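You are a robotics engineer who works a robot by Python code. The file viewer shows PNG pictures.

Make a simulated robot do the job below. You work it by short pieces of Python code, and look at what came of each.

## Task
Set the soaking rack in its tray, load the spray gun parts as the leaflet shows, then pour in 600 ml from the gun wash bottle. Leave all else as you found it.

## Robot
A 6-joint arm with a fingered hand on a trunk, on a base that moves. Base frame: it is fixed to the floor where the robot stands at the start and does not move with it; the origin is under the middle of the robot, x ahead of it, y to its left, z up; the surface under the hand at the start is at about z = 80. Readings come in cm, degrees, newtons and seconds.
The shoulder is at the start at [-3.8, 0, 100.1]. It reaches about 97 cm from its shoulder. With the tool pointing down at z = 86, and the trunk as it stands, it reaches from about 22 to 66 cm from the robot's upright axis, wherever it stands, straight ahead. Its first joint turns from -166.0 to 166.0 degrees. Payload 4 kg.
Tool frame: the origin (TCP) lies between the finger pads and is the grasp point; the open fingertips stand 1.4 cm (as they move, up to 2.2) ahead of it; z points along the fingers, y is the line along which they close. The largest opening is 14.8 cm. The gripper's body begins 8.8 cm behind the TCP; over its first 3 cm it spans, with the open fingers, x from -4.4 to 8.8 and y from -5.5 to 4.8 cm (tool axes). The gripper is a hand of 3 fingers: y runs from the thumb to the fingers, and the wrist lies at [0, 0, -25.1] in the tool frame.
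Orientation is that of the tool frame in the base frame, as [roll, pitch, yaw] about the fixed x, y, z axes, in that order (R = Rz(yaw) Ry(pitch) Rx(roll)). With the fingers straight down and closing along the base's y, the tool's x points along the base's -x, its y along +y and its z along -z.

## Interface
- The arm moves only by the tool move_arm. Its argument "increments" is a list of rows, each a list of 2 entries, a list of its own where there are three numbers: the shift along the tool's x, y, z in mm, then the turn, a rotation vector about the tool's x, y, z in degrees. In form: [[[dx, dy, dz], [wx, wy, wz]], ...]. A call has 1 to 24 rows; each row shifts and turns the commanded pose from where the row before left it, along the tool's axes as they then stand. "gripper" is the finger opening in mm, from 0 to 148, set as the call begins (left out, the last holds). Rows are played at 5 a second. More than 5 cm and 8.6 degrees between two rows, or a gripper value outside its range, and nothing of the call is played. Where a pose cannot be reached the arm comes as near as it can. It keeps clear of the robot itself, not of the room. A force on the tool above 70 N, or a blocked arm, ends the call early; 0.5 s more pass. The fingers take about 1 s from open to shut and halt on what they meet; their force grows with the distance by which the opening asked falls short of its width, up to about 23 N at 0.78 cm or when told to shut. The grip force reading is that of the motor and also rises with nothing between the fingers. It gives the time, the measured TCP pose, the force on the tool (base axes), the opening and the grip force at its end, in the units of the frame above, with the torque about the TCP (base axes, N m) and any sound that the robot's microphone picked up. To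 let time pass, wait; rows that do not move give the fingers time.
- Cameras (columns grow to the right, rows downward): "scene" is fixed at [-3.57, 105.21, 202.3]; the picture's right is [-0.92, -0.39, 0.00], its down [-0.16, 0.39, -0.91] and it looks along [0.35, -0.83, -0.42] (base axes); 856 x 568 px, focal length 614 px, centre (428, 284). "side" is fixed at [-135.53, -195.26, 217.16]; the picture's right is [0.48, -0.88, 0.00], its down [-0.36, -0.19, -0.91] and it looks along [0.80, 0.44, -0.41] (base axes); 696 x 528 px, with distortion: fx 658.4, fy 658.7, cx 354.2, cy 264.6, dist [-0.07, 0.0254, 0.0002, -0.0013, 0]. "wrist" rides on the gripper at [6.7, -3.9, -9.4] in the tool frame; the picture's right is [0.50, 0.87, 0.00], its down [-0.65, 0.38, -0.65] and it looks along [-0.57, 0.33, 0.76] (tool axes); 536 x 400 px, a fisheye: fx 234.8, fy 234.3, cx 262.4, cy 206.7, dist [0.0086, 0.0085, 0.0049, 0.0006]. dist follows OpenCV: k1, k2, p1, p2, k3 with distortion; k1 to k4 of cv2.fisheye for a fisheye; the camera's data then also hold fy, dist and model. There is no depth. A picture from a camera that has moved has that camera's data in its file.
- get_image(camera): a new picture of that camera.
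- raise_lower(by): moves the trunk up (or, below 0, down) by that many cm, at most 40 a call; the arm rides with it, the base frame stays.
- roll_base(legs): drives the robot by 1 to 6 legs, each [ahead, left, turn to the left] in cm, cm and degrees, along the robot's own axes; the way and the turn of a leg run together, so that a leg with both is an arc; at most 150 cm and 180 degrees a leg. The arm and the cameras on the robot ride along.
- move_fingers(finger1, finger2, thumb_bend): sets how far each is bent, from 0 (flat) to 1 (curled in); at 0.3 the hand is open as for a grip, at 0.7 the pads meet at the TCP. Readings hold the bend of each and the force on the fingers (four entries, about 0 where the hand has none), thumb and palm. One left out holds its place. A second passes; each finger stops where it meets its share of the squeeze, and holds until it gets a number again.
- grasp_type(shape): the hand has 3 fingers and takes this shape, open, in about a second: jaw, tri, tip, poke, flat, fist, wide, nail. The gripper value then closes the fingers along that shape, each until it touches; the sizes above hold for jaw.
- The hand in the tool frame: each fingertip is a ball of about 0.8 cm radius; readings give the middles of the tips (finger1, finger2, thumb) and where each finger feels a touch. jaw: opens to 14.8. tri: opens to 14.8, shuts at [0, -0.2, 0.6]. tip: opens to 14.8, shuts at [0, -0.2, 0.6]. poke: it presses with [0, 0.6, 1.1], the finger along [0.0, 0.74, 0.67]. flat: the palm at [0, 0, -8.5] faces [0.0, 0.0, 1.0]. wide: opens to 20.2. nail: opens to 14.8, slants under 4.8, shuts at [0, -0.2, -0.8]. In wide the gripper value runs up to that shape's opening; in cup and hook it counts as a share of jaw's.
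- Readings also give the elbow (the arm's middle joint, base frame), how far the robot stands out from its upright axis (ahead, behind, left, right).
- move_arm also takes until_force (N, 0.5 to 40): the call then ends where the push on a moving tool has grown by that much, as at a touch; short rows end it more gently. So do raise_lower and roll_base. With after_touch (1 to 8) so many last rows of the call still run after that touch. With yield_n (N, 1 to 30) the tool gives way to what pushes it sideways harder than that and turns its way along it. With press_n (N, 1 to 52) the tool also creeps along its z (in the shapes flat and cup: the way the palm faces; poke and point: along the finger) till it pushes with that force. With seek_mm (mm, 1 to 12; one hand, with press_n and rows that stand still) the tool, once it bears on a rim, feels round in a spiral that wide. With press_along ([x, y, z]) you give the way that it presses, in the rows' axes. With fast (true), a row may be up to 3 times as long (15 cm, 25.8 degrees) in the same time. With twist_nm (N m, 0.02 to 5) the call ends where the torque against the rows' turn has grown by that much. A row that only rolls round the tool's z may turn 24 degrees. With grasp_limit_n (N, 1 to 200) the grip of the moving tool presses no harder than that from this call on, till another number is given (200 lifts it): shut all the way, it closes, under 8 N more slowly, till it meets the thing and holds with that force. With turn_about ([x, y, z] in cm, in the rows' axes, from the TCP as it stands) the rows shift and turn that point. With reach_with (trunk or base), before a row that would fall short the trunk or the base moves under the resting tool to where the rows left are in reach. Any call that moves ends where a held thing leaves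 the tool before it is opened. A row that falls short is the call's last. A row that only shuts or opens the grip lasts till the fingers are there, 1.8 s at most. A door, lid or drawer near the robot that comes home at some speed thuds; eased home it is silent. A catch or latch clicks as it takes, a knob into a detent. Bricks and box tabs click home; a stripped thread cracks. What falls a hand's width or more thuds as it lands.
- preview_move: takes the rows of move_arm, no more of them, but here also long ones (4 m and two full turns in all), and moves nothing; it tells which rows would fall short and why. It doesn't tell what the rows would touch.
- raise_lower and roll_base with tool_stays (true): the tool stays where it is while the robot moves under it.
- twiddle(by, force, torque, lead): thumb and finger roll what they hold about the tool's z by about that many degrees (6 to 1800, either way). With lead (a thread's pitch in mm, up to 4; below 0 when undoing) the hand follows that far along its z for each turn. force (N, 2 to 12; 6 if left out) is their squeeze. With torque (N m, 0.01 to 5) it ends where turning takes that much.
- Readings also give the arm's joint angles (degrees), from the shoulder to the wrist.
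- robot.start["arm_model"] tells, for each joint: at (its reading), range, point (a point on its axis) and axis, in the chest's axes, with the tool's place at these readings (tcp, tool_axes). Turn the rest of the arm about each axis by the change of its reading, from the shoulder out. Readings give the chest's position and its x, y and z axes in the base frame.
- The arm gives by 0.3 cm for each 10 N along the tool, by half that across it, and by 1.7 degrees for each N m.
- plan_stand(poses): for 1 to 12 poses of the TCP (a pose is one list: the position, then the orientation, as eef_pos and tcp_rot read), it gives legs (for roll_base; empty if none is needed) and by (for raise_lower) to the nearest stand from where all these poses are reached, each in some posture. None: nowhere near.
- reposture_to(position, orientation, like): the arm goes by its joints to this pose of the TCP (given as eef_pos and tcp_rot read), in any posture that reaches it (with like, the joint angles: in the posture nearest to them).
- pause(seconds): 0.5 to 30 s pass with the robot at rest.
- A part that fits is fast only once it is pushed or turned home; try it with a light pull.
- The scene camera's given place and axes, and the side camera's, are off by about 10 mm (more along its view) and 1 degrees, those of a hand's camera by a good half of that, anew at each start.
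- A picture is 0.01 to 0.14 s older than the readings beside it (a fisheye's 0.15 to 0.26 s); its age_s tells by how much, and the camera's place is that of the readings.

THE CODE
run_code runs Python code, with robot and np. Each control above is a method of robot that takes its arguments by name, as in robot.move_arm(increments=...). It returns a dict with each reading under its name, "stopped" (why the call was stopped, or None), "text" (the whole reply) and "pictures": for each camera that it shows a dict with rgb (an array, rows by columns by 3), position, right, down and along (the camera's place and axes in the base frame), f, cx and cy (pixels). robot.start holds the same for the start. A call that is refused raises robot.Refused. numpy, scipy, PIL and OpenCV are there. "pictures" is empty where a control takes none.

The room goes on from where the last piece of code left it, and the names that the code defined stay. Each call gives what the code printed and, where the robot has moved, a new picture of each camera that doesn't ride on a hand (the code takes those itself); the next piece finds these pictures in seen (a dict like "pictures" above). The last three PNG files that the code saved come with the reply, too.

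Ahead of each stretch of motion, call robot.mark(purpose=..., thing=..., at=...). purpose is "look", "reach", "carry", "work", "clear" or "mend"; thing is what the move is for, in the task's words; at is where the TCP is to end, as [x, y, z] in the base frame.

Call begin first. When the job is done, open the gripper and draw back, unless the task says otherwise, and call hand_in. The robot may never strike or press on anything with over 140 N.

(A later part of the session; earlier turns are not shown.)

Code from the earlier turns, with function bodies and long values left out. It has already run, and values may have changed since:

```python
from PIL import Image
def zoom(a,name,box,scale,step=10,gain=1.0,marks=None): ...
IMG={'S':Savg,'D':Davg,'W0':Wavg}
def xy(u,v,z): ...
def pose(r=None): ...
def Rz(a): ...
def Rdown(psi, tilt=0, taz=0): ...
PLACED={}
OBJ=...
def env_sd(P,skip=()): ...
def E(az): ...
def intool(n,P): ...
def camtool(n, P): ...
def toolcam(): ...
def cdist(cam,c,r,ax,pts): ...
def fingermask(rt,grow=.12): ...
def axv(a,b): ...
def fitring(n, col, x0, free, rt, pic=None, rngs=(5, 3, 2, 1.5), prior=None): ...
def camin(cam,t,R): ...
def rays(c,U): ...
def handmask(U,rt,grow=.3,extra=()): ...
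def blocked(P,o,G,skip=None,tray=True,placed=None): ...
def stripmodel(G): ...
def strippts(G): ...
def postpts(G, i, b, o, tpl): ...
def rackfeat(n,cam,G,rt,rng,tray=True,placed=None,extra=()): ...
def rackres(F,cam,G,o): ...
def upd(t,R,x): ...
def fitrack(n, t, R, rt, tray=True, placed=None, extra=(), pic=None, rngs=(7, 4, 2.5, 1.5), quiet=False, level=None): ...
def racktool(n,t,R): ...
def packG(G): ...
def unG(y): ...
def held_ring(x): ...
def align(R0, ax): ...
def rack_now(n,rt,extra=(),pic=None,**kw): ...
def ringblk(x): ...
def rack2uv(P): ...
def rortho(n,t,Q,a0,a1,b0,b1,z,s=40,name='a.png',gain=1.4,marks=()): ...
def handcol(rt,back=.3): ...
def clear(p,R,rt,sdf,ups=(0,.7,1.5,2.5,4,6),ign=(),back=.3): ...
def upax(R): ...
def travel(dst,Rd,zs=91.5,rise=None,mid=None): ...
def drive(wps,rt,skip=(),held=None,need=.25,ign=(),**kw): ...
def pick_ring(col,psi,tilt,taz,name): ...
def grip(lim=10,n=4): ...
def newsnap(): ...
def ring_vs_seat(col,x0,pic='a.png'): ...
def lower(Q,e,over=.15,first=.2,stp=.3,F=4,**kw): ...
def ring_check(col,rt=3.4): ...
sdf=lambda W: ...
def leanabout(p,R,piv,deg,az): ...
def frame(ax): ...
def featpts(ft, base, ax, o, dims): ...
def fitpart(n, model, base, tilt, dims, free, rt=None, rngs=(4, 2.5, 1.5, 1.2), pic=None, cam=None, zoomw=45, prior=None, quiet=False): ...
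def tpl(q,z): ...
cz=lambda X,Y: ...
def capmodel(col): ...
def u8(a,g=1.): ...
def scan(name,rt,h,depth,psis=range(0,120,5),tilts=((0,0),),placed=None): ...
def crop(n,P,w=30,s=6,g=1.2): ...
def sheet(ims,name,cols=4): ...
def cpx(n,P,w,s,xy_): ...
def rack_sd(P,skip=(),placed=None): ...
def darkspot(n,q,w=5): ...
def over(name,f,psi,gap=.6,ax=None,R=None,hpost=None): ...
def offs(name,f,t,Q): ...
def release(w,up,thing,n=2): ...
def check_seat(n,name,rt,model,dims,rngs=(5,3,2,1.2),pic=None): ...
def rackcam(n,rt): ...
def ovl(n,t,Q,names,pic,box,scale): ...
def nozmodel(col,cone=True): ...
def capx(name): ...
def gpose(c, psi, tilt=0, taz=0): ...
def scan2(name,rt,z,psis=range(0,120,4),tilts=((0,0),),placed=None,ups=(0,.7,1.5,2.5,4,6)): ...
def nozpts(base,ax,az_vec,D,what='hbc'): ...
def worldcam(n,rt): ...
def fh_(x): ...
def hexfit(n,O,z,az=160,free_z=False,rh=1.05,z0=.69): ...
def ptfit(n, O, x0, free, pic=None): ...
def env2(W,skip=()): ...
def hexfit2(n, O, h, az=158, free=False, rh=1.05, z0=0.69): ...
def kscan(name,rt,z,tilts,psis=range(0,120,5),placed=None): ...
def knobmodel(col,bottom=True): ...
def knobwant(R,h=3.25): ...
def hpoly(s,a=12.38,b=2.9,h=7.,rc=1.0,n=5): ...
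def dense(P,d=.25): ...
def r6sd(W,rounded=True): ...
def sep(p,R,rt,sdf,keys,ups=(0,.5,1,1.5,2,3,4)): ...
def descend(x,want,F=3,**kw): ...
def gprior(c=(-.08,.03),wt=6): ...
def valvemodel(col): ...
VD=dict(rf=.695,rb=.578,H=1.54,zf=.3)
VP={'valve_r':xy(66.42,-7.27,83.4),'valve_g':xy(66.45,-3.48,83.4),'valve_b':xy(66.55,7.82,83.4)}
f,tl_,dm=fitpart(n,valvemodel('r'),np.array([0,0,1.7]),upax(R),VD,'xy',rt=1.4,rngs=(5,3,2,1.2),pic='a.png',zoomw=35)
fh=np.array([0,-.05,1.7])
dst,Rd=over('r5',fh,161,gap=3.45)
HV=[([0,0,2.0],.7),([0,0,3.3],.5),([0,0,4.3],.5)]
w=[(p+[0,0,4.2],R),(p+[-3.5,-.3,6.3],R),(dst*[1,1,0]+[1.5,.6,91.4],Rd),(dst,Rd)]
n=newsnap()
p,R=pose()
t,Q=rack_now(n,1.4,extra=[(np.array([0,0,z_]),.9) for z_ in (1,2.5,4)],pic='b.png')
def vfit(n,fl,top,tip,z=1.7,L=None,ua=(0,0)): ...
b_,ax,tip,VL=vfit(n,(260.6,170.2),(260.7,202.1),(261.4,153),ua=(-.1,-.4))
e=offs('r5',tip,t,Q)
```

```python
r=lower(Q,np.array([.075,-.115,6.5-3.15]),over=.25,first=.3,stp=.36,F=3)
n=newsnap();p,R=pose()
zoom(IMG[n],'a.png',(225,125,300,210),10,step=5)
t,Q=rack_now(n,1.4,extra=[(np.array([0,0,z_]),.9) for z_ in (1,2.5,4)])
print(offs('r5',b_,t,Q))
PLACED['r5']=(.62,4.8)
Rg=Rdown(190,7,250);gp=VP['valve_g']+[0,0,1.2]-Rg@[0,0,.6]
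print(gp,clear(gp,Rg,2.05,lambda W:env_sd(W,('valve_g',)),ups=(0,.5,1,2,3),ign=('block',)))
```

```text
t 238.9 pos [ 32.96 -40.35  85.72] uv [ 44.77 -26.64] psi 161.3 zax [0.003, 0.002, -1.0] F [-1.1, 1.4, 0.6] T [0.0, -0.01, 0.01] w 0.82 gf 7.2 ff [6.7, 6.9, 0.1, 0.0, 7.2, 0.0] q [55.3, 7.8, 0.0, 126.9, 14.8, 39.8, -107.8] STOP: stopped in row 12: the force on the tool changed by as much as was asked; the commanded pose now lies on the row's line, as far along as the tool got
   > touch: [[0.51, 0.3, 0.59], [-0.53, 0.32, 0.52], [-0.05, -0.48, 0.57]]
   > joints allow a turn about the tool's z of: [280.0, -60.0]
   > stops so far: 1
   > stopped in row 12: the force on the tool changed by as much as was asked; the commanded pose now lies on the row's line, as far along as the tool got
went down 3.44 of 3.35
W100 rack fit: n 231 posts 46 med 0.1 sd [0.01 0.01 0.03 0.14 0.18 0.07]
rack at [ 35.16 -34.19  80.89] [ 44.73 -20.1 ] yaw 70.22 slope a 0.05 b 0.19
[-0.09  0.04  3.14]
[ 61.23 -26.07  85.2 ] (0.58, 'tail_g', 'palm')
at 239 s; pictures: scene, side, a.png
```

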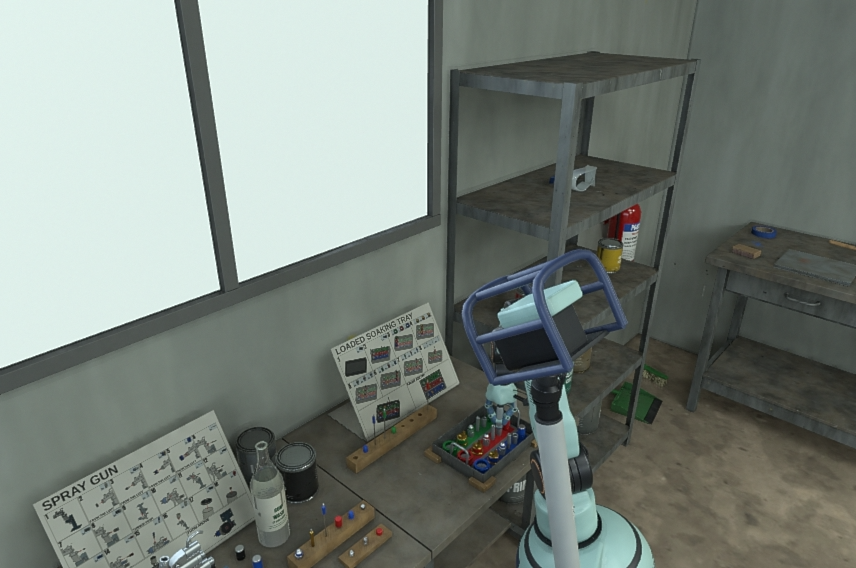

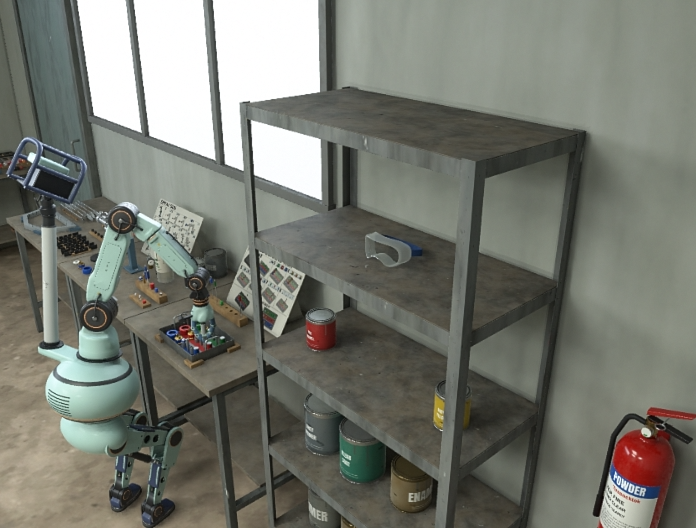

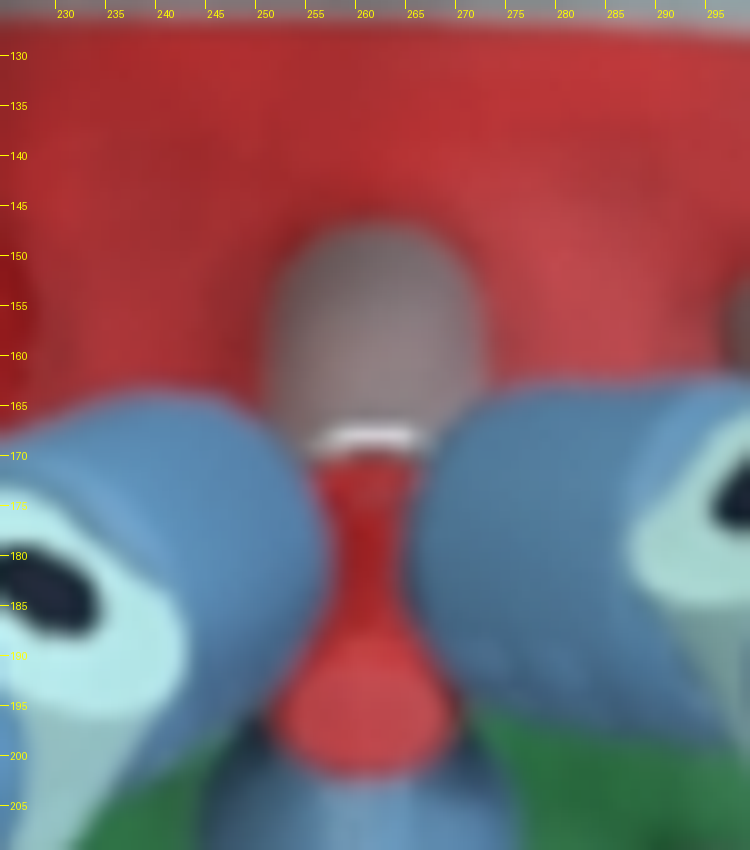

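```python
r=release(15,3.8,'red air valve')
n1=newsnap();p,R=pose()
hov=gp+[0,0,2.7]
w=[(p+[1.8,.8,1.0],Rdown(164)),(xy(61,-8,89.8),Rdown(186,6,250)),(xy(66,-5.3,88.9),Rg),(hov,Rg)]
robot.mark(purpose='reach',thing='green air valve',at=gp.round(1).tolist())
r=drive(w,2.05,extra=3,gripper=20,need=.6,blend=2.5)
n=newsnap();p,R=pose();print(n)
Image.fromarray(u8(IMG[n1])).resize((1072,800),Image.BICUBIC).save('b.png')
Image.fromarray(u8(IMG[n])).resize((1072,800),Image.BICUBIC).save('w.png')
b0=camtool(n,VP['valve_g']);f,tl_,dm=fitpart(n,valvemodel('g'),b0,upax(R),VD,'xyz',rt=2.05,rngs=(7,5,3,2,1.2),pic='a.png',zoomw=35)
print(b0,f,p+R@f)
f2,tl_,dm=fitpart(n,valvemodel('g'),b0,upax(R),VD,'xy',rt=2.05,rngs=(7,5,3,2,1.2));print(f2)
```

```text
t 240.7 pos [ 32.7  -40.36  89.39] uv [ 44.53 -26.74] psi 161.3 zax [0.002, -0.0, -1.0] F [0.0, 0.5, 0.3] T [0.01, -0.03, 0.0] w 1.46 gf 0.0 ff [0.0, 0.0, 0.0, 0.1, 0.0, 0.1] q [56.4, 3.7, 0.0, 124.7, 13.4, 46.0, -106.8] STOP: None
   > joints allow a turn about the tool's z of: [280.0, -60.0]
   > stops so far: 1
clearance (1.16, 'valve_g', 'ttip', 9) rows 10
t 243.4 pos [ 61.18 -25.82  88.19] uv [66.32 -3.34] psi 189.9 zax [0.037, 0.122, -0.992] F [0.4, 0.1, -0.1] T [-0.01, 0.02, 0.03] w 1.91 gf 0.1 ff [0.0, 0.0, 0.0, 0.0, 0.0, 0.0] q [21.1, 21.8, 0.0, 92.5, 13.6, 56.3, -98.6] STOP: None
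   > mean force: [0.16, 0.0, -0.5]
   > joints allow a turn about the tool's z of: [270.0, -70.0]
   > stops so far: 1
W102
W102 {'x': -0.142, 'y': -0.672, 'z': 4.775} n 82 med 0.09 sd [0.04 0.02 0.08]
[ 0.01 -0.6   4.64] [-0.14 -0.67  4.78] [ 61.26 -25.91  83.37]
W102 {'x': -0.073, 'y': -0.709} n 82 med 0.1 sd [0.01 0.01]
[-0.07 -0.71  4.64]
at 243 s; pictures: scene, side, b.png, w.png, a.png
```

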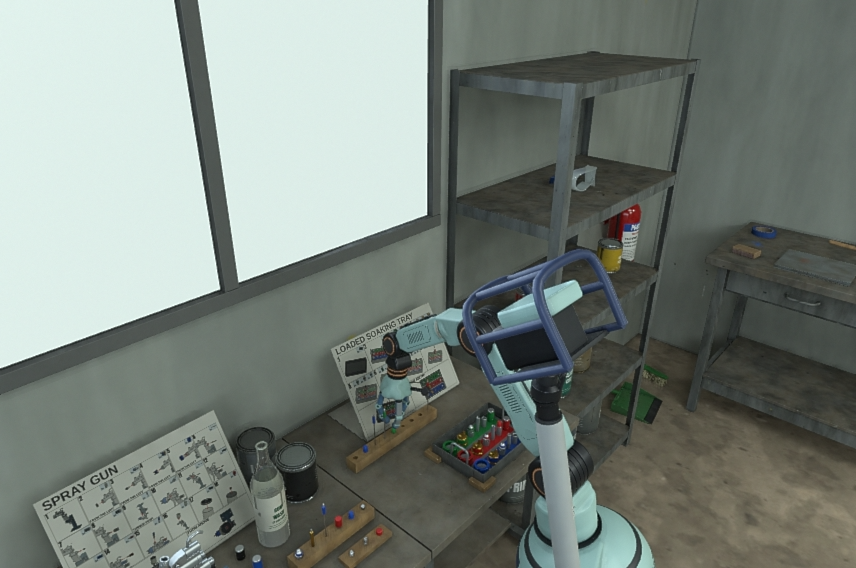

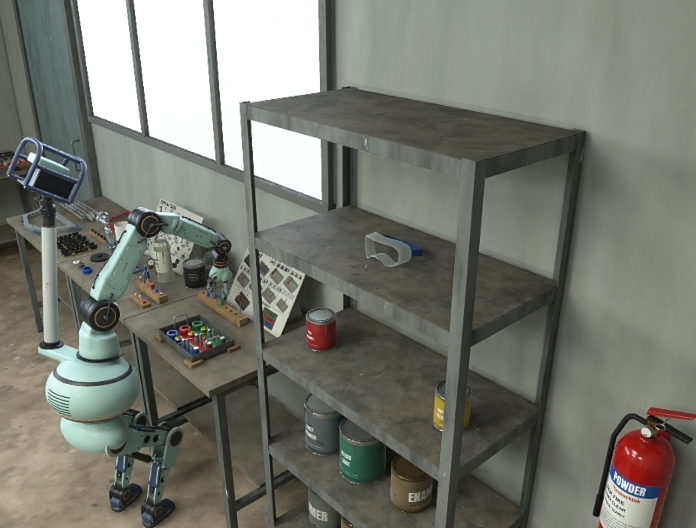

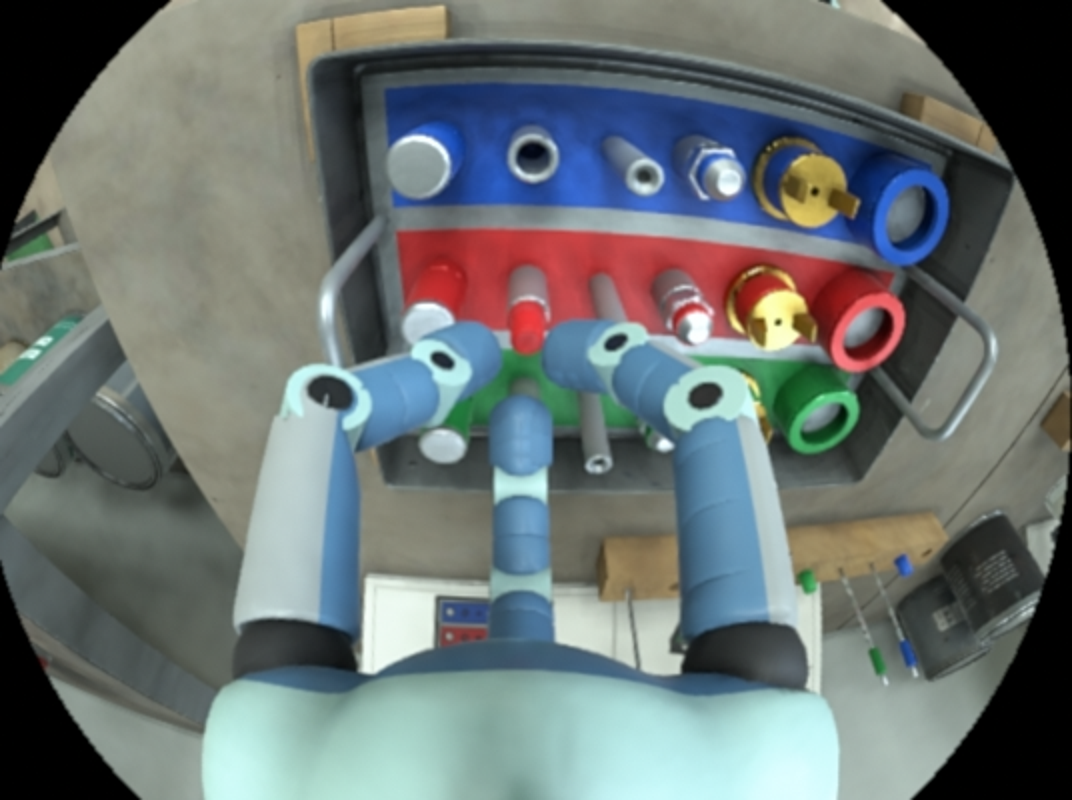

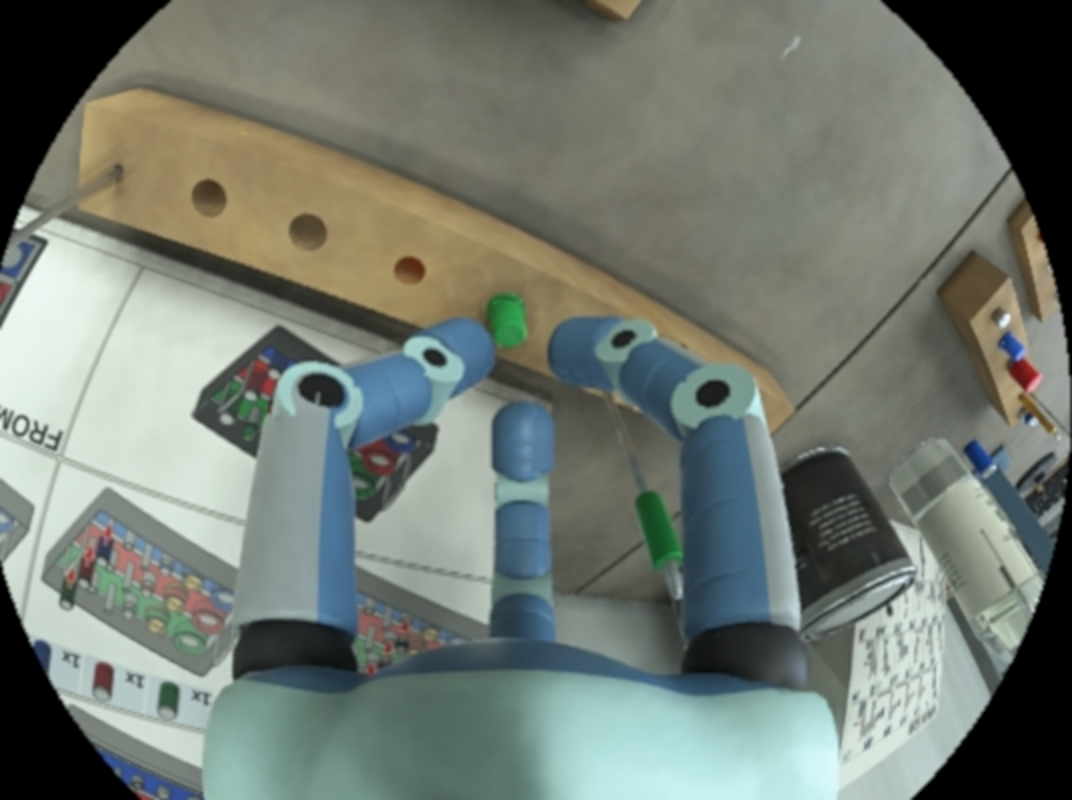

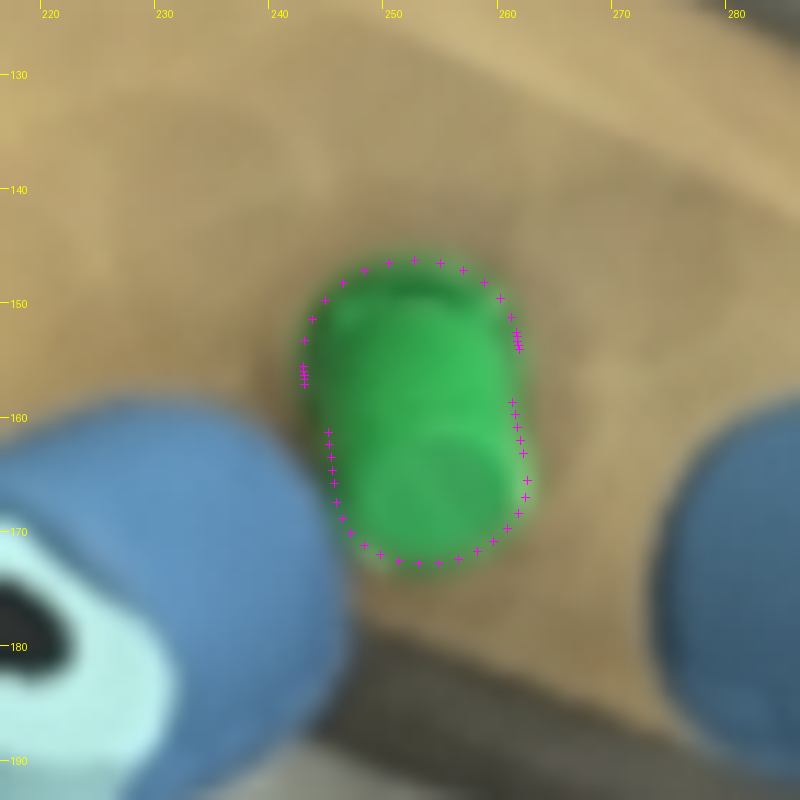

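```python
zoom(IMG[n],'b.png',(140,100,220,150),12,step=10)
want=np.array([-.02,0,.6])-R.T@[0,0,1.]*1.2
r=descend((f+f2)/2,want,F=2.5);print(r['finger forces'])
r=grip(8.5)
n=newsnap();p,R=pose()
zoom(IMG[n],'a.png',(225,145,300,215),11,step=5)
print(upax(R),want)
```

```text
t 245.5 pos [ 61.32 -26.34  85.11] uv [66.63 -3.78] psi 189.9 zax [0.039, 0.123, -0.992] F [0.3, 0.0, 0.5] T [-0.03, 0.0, -0.02] w 1.92 gf 0.1 ff [0.1, 0.0, 0.0, 0.0, 0.4, 0.0] q [21.2, 24.3, 0.0, 93.6, 14.3, 52.8, -99.8] STOP: stopped in row 3: the force on the tool changed by as much as was asked; the commanded pose now lies on the row's line, as far along as the tool got
   > touch: [-, -, [-0.38, -1.85, 1.5]]
   > joints allow a turn about the tool's z of: [270.0, -70.0]
   > stops so far: 1
   > stopped in row 3: the force on the tool changed by as much as was asked; the commanded pose now lies on the row's line, as far along as the tool got
[0.1, 0.0, 0.0, 0.0, 0.4, 0.0]
t 247.2 pos [ 61.31 -26.35  85.1 ] uv [66.62 -3.79] psi 189.9 zax [0.039, 0.123, -0.992] F [0.4, 0.3, -0.3] T [-0.02, -0.03, 0.03] w 0.87 gf 5.6 ff [6.0, 5.2, 0.0, 0.0, 4.8, 0.1] q [21.2, 24.3, 0.0, 93.6, 14.3, 52.8, -99.8] STOP: None
   > mean force: [-0.31, -0.07, 0.38]
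   > touch: [[0.63, 0.52, 0.55], [-0.39, 0.4, 0.49], [0.03, -0.5, 0.53]]
   > joints allow a turn about the tool's z of: [270.0, -70.0]
   > stops so far: 1
[[1.08, 0.59, 0.61], [-1.01, 0.63, 0.52], [0.04, -1.06, 0.61]]
[0.3 7.4] [-0.03 -0.15  1.79]
at 247 s; pictures: scene, side, b.png, a.png
```

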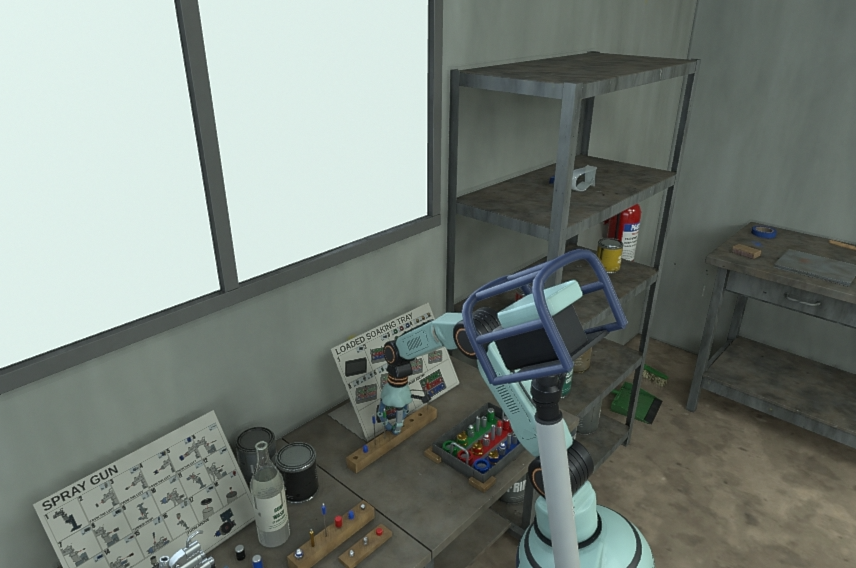

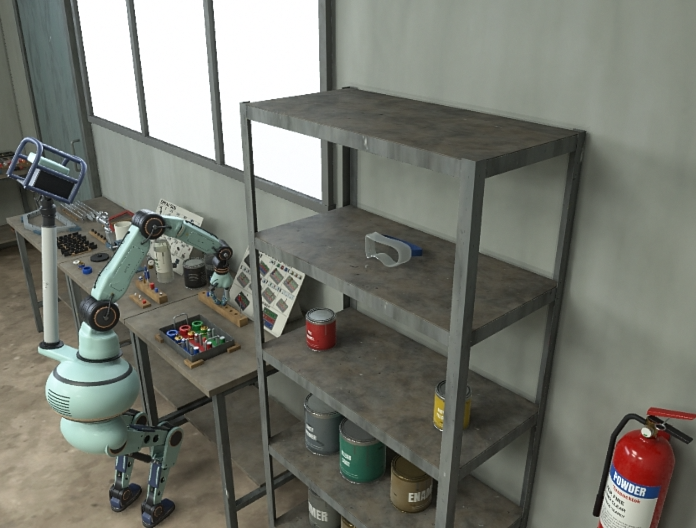

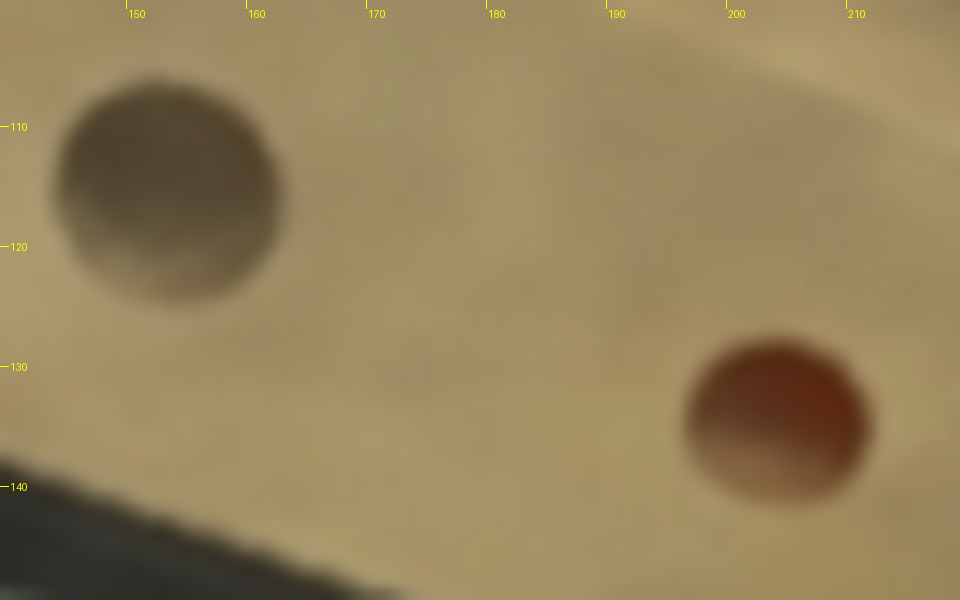

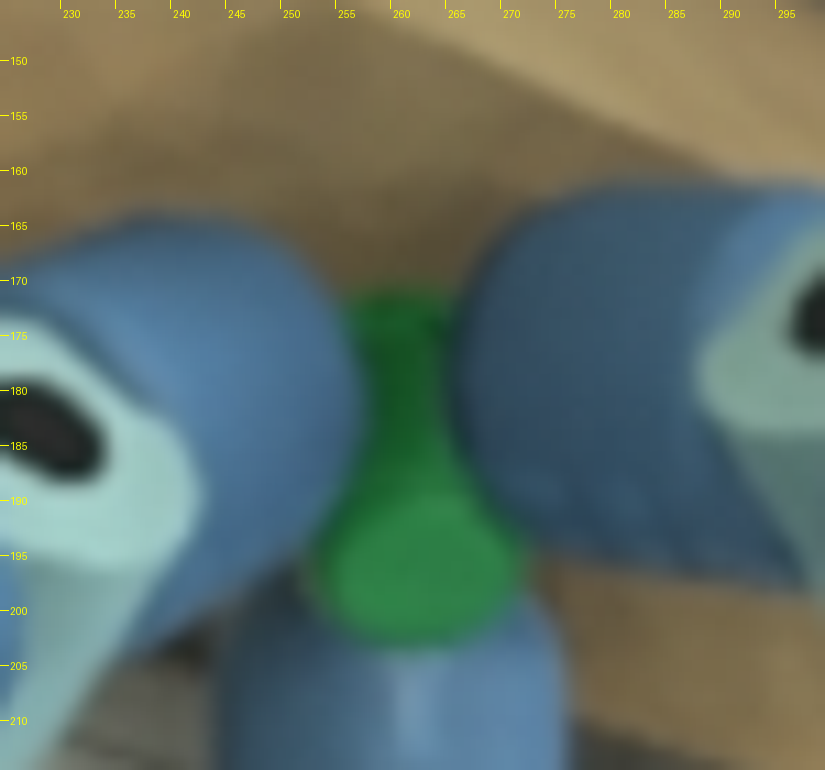

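```python
fh=np.array([.03,0,1.7]);del OBJ['valve_g']
dst,Rd=over('g5',fh,161,gap=3.6,R=Rdown(161,3,221));p,R=pose()
robot.mark(purpose='carry',thing='green air valve',at=(dst-[0,0,3.5]).round(1).tolist())
w=[(p+[0,0,3.9],R),(p+2.5*E(235)+[0,0,5.6],R),(xy(58.5,-10,91.4),Rdown(182,6,242)),(dst*[1,1,0]+[1.2,1.2,91.4],Rz(2)@Rd),(dst,Rd)]
r=drive(w,1.4,skip=('g5',),held=HV,extra=3,step=3.3,blend=1.5,ign=('block',),need=.25)
n=newsnap();p,R=pose()
zoom(IMG[n],'a.png',(225,125,300,210),10,step=5)
t,Q=rack_now(n,1.4,extra=[(np.array([0,0,z_]),.9) for z_ in (1,2.5,4)],pic='b.png')
print(offs('g5',fh,t,Q),upax(R))
```

```text
clearance (0.67, 'g4', 'held', 10) rows 12
t 250.3 pos [ 38.27 -42.1   89.09] uv [ 50.36 -26.47] psi 160.8 zax [0.037, 0.029, -0.999] F [-0.3, 0.1, -0.1] T [0.02, 0.01, 0.03] w 0.82 gf 8.6 ff [8.0, 7.7, 0.0, 0.1, 6.6, 0.1] q [52.8, 9.5, 0.0, 116.1, 15.7, 48.5, -104.0] STOP: None
   > mean force: [-0.35, 0.07, 0.16]
   > touch: [[0.43, 0.39, 0.64], [-0.53, 0.33, 0.52], [0.0, -0.53, 0.56]]
   > joints allow a turn about the tool's z of: [270.0, -60.0]
   > stops so far: 1
W104 rack fit: n 290 posts 41 med 0.1 sd [0.01 0.01 0.04 0.18 0.23 0.06]
rack at [ 34.97 -34.2   80.8 ] [ 44.56 -20.18] yaw 70.11 slope a -0.34 b 0.34
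[0.21 0.03 6.59] [-0.1  2.7]
at 250 s; pictures: scene, side, a.png, b.png
```

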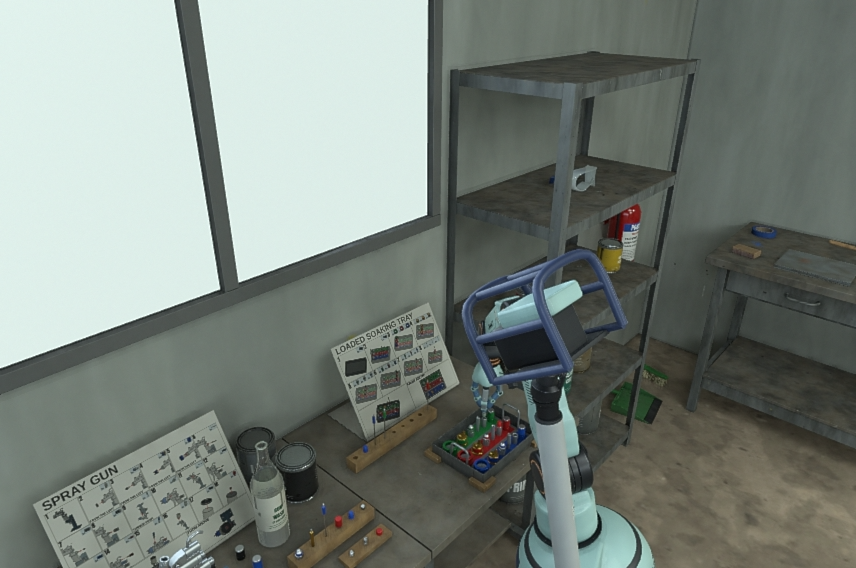

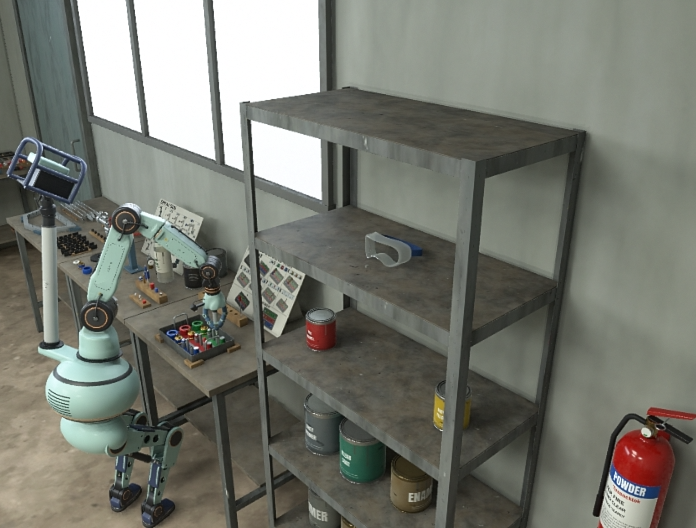

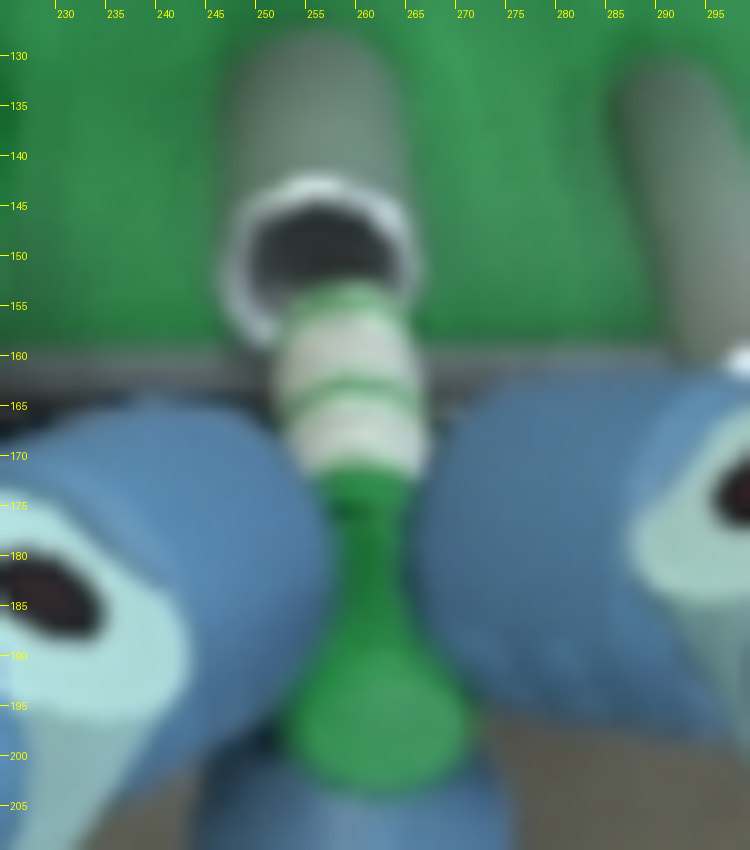

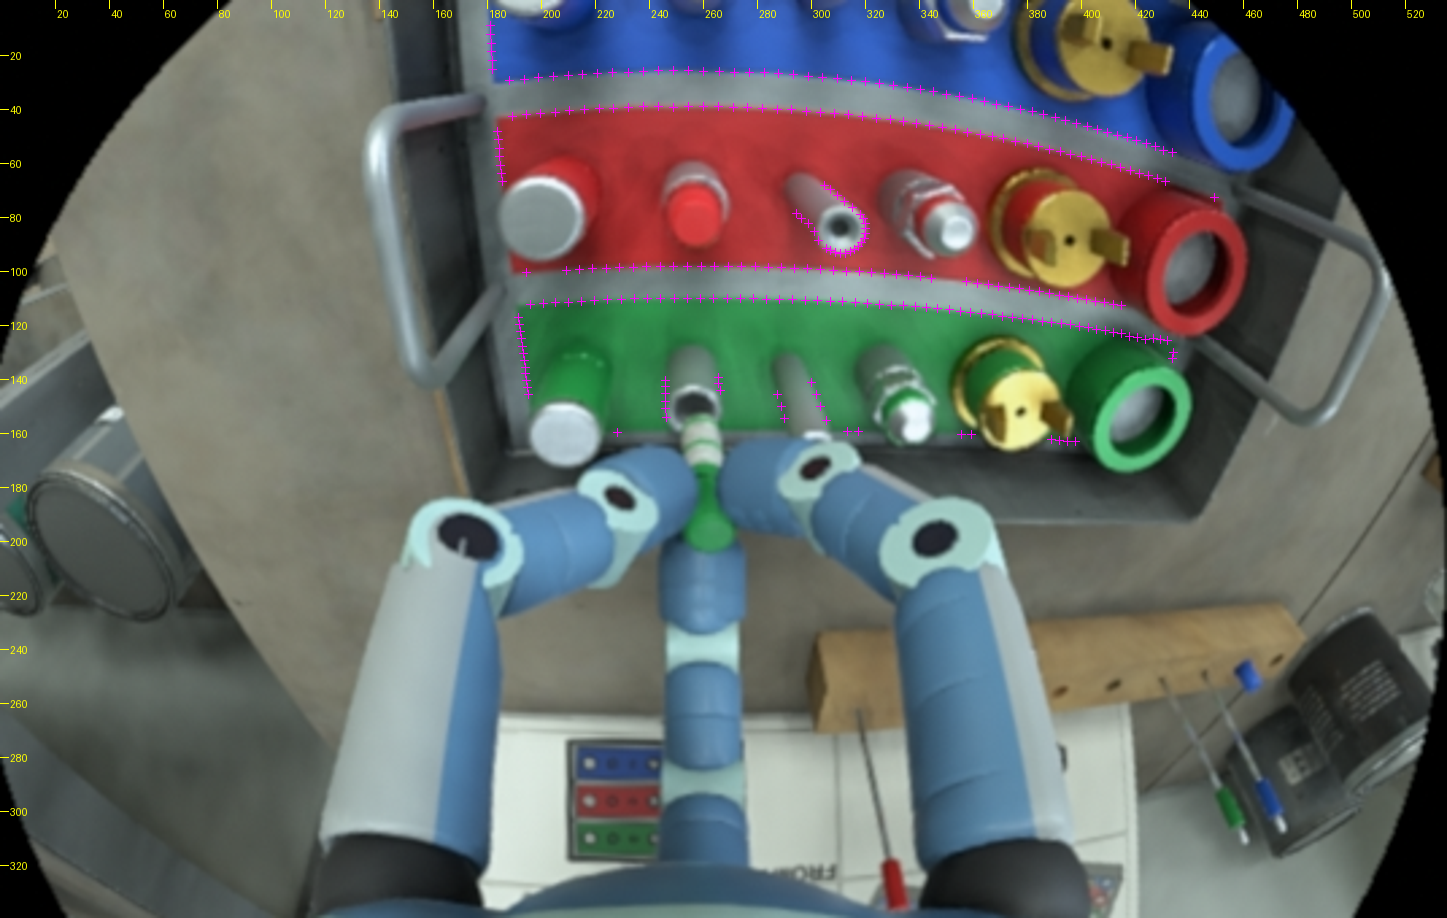

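```python
b_,ax,tip,_=vfit(n,(260.7,170.9),(262.5,204.0),(258.9,152.4),z=1.65,L=VL)
e=offs('g5',tip,t,Q);eb=offs('g5',b_,t,Q);print(eb,e,np.degrees(Q.T@ax)[:2])
assert np.abs(np.degrees(Q.T@ax)[:2]).max()<2.6
r=lower(Q,np.r_[e[:2]*.75+eb[:2]*.25,eb[2]-3.15],over=.25,first=.3,stp=.36,F=3)
n=newsnap();p,R=pose()
zoom(IMG[n],'a.png',(225,125,300,210),10,step=5)
t,Q=rack_now(n,1.4,extra=[(np.array([0,0,z_]),.9) for z_ in (1,2.5,4)])
print(offs('g5',b_,t,Q))
```

```text
W104 {'x': 0.01, 'y': -0.02, 'a': -0.97, 'b': 3.36} [-0.3  0.5  0.1 -0.5  0.2 -0.1]
[0.17 0.03 6.64] [0.18 0.07 3.85] [-0.2  -0.74]
t 253.6 pos [ 38.24 -42.42  85.56] uv [ 50.44 -26.78] psi 161.1 zax [0.037, 0.03, -0.999] F [-1.8, 1.4, 1.9] T [-0.01, 0.04, 0.0] w 0.82 gf 8.7 ff [9.4, 7.6, 0.1, 0.1, 6.3, 0.1] q [52.2, 13.4, 0.0, 117.6, 17.0, 43.3, -105.4] STOP: stopped in row 12: the force on the tool changed by as much as was asked; the commanded pose now lies on the row's line, as far along as the tool got
   > touch: [[0.56, 0.41, 0.61], [-0.43, 0.45, 0.43], [-0.01, -0.36, 0.59]]
   > joints allow a turn about the tool's z of: [270.0, -60.0]
   > stops so far: 1
   > stopped in row 12: the force on the tool changed by as much as was asked; the commanded pose now lies on the row's line, as far along as the tool got
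went down 3.53 of 3.49
W105 rack fit: n 235 posts 15 med 0.09 sd [0.01 0.01 0.03 0.19 0.24 0.06]
rack at [ 34.96 -34.25  80.82] [ 44.57 -20.23] yaw 70.40 slope a -0.08 b 0.03
[-0.07 -0.05  3.08]
at 254 s; pictures: scene, side, a.png
```

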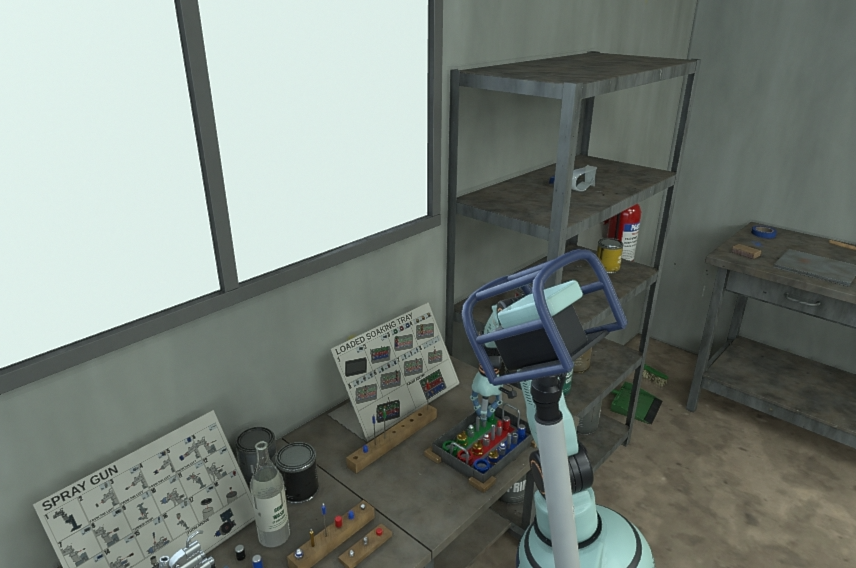

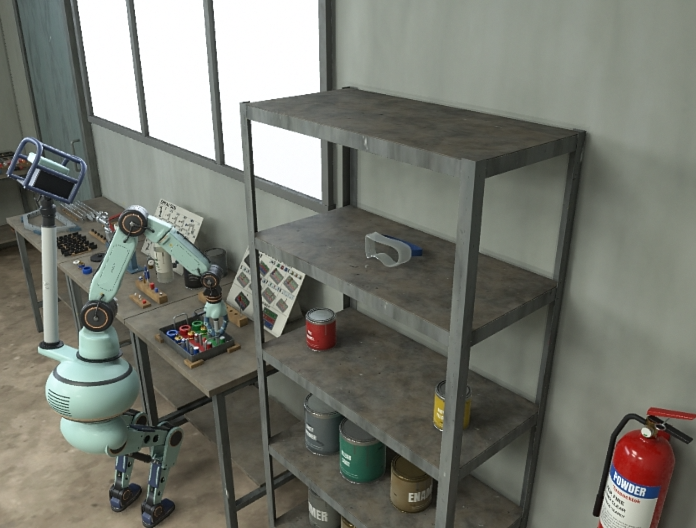

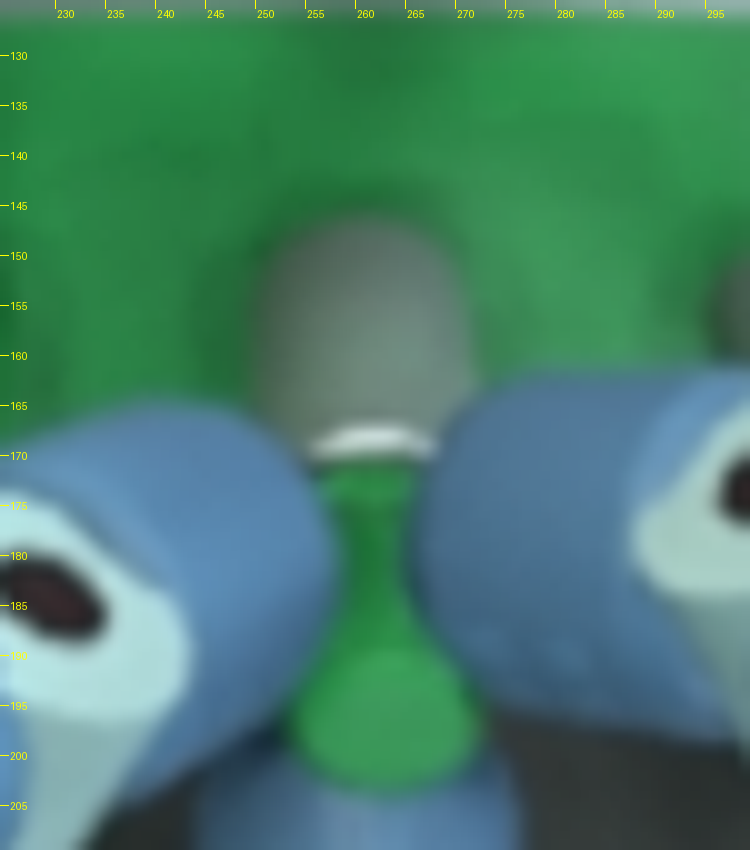

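```python
PLACED['g5']=(.62,4.8)
Rg=Rdown(128,7.5,70);gp=VP['valve_b']+[0,0,1.2]-Rg@[0,0,.6]
print(gp,clear(gp,Rg,2.05,lambda W:env_sd(W,('valve_b',)),ups=(0,.5,1,2,3),ign=('block',)))
r=release(15,3.8,'green air valve')
n1=newsnap();p,R=pose()
hov=gp+[0,0,2.7]
w=[(p+[1.2,1.8,1.2],Rdown(159,2,221)),(xy(57,5,90.3),Rdown(134,5,70)),(xy(61,11.5,89.6),Rg),(xy(66.3,10.3,88.7),Rg),(hov,Rg)]
robot.mark(purpose='reach',thing='blue air valve',at=gp.round(1).tolist())
r=drive(w,2.05,extra=3,gripper=20,need=.6,blend=3)
n=newsnap();p,R=pose();print(n)
Image.fromarray(u8(IMG[n1])).resize((1072,800),Image.BICUBIC).save('b.png')
Image.fromarray(u8(IMG[n])).resize((1072,800),Image.BICUBIC).save('w.png')
b0=camtool(n,VP['valve_b']);f,tl_,dm=fitpart(n,valvemodel('b'),b0,upax(R),VD,'xyz',rt=2.05,rngs=(7,5,3,2,1.2),pic='a.png',zoomw=35)
print(b0,f,p+R@f)
f2,tl_,dm=fitpart(n,valvemodel('b'),b0,upax(R),VD,'xy',rt=2.05,rngs=(7,5,3,2,1.2));print(f2)
```

```text
[ 65.24 -15.34  85.19] (0.57, 'tail_b', 'palm')
t 255.5 pos [ 38.19 -42.35  89.2 ] uv [ 50.37 -26.73] psi 161.1 zax [0.038, 0.028, -0.999] F [-0.2, 0.3, 0.4] T [0.0, -0.02, 0.01] w 1.6 gf 0.1 ff [0.0, 0.0, 0.0, 0.0, 0.0, 0.1] q [53.0, 9.6, 0.0, 115.7, 15.6, 48.9, -104.0] STOP: None
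   > joints allow a turn about the tool's z of: [270.0, -60.0]
   > stops so far: 1
clearance (1.15, 'valve_b', '1tip', 12) rows 13
t 258.8 pos [ 65.46 -15.37  88.09] uv [66.77  7.95] psi 128.1 zax [-0.043, -0.122, -0.992] F [0.2, -0.3, -0.6] T [-0.04, 0.01, 0.02] w 2.14 gf 0.0 ff [0.0, 0.1, 0.1, 0.1, 0.0, 0.1] q [1.4, 25.4, 0.0, 85.1, -8.0, 60.7, -5.4] STOP: None
   > mean force: [0.16, -0.4, -0.33]
   > joints allow a turn about the tool's z of: [170.0, -160.0]
   > stops so far: 1
W107
W107 {'x': 0.572, 'y': -0.132, 'z': 4.526} n 94 med 0.01 sd [0.03 0.02 0.07]
[ 0.37 -0.06  4.58] [ 0.57 -0.13  4.53] [ 65.06 -15.38  83.54]
W107 {'x': 0.546, 'y': -0.116} n 94 med 0.0 sd [0.01 0.01]
[ 0.55 -0.12  4.58]
at 259 s; pictures: scene, side, b.png, w.png, a.png
```

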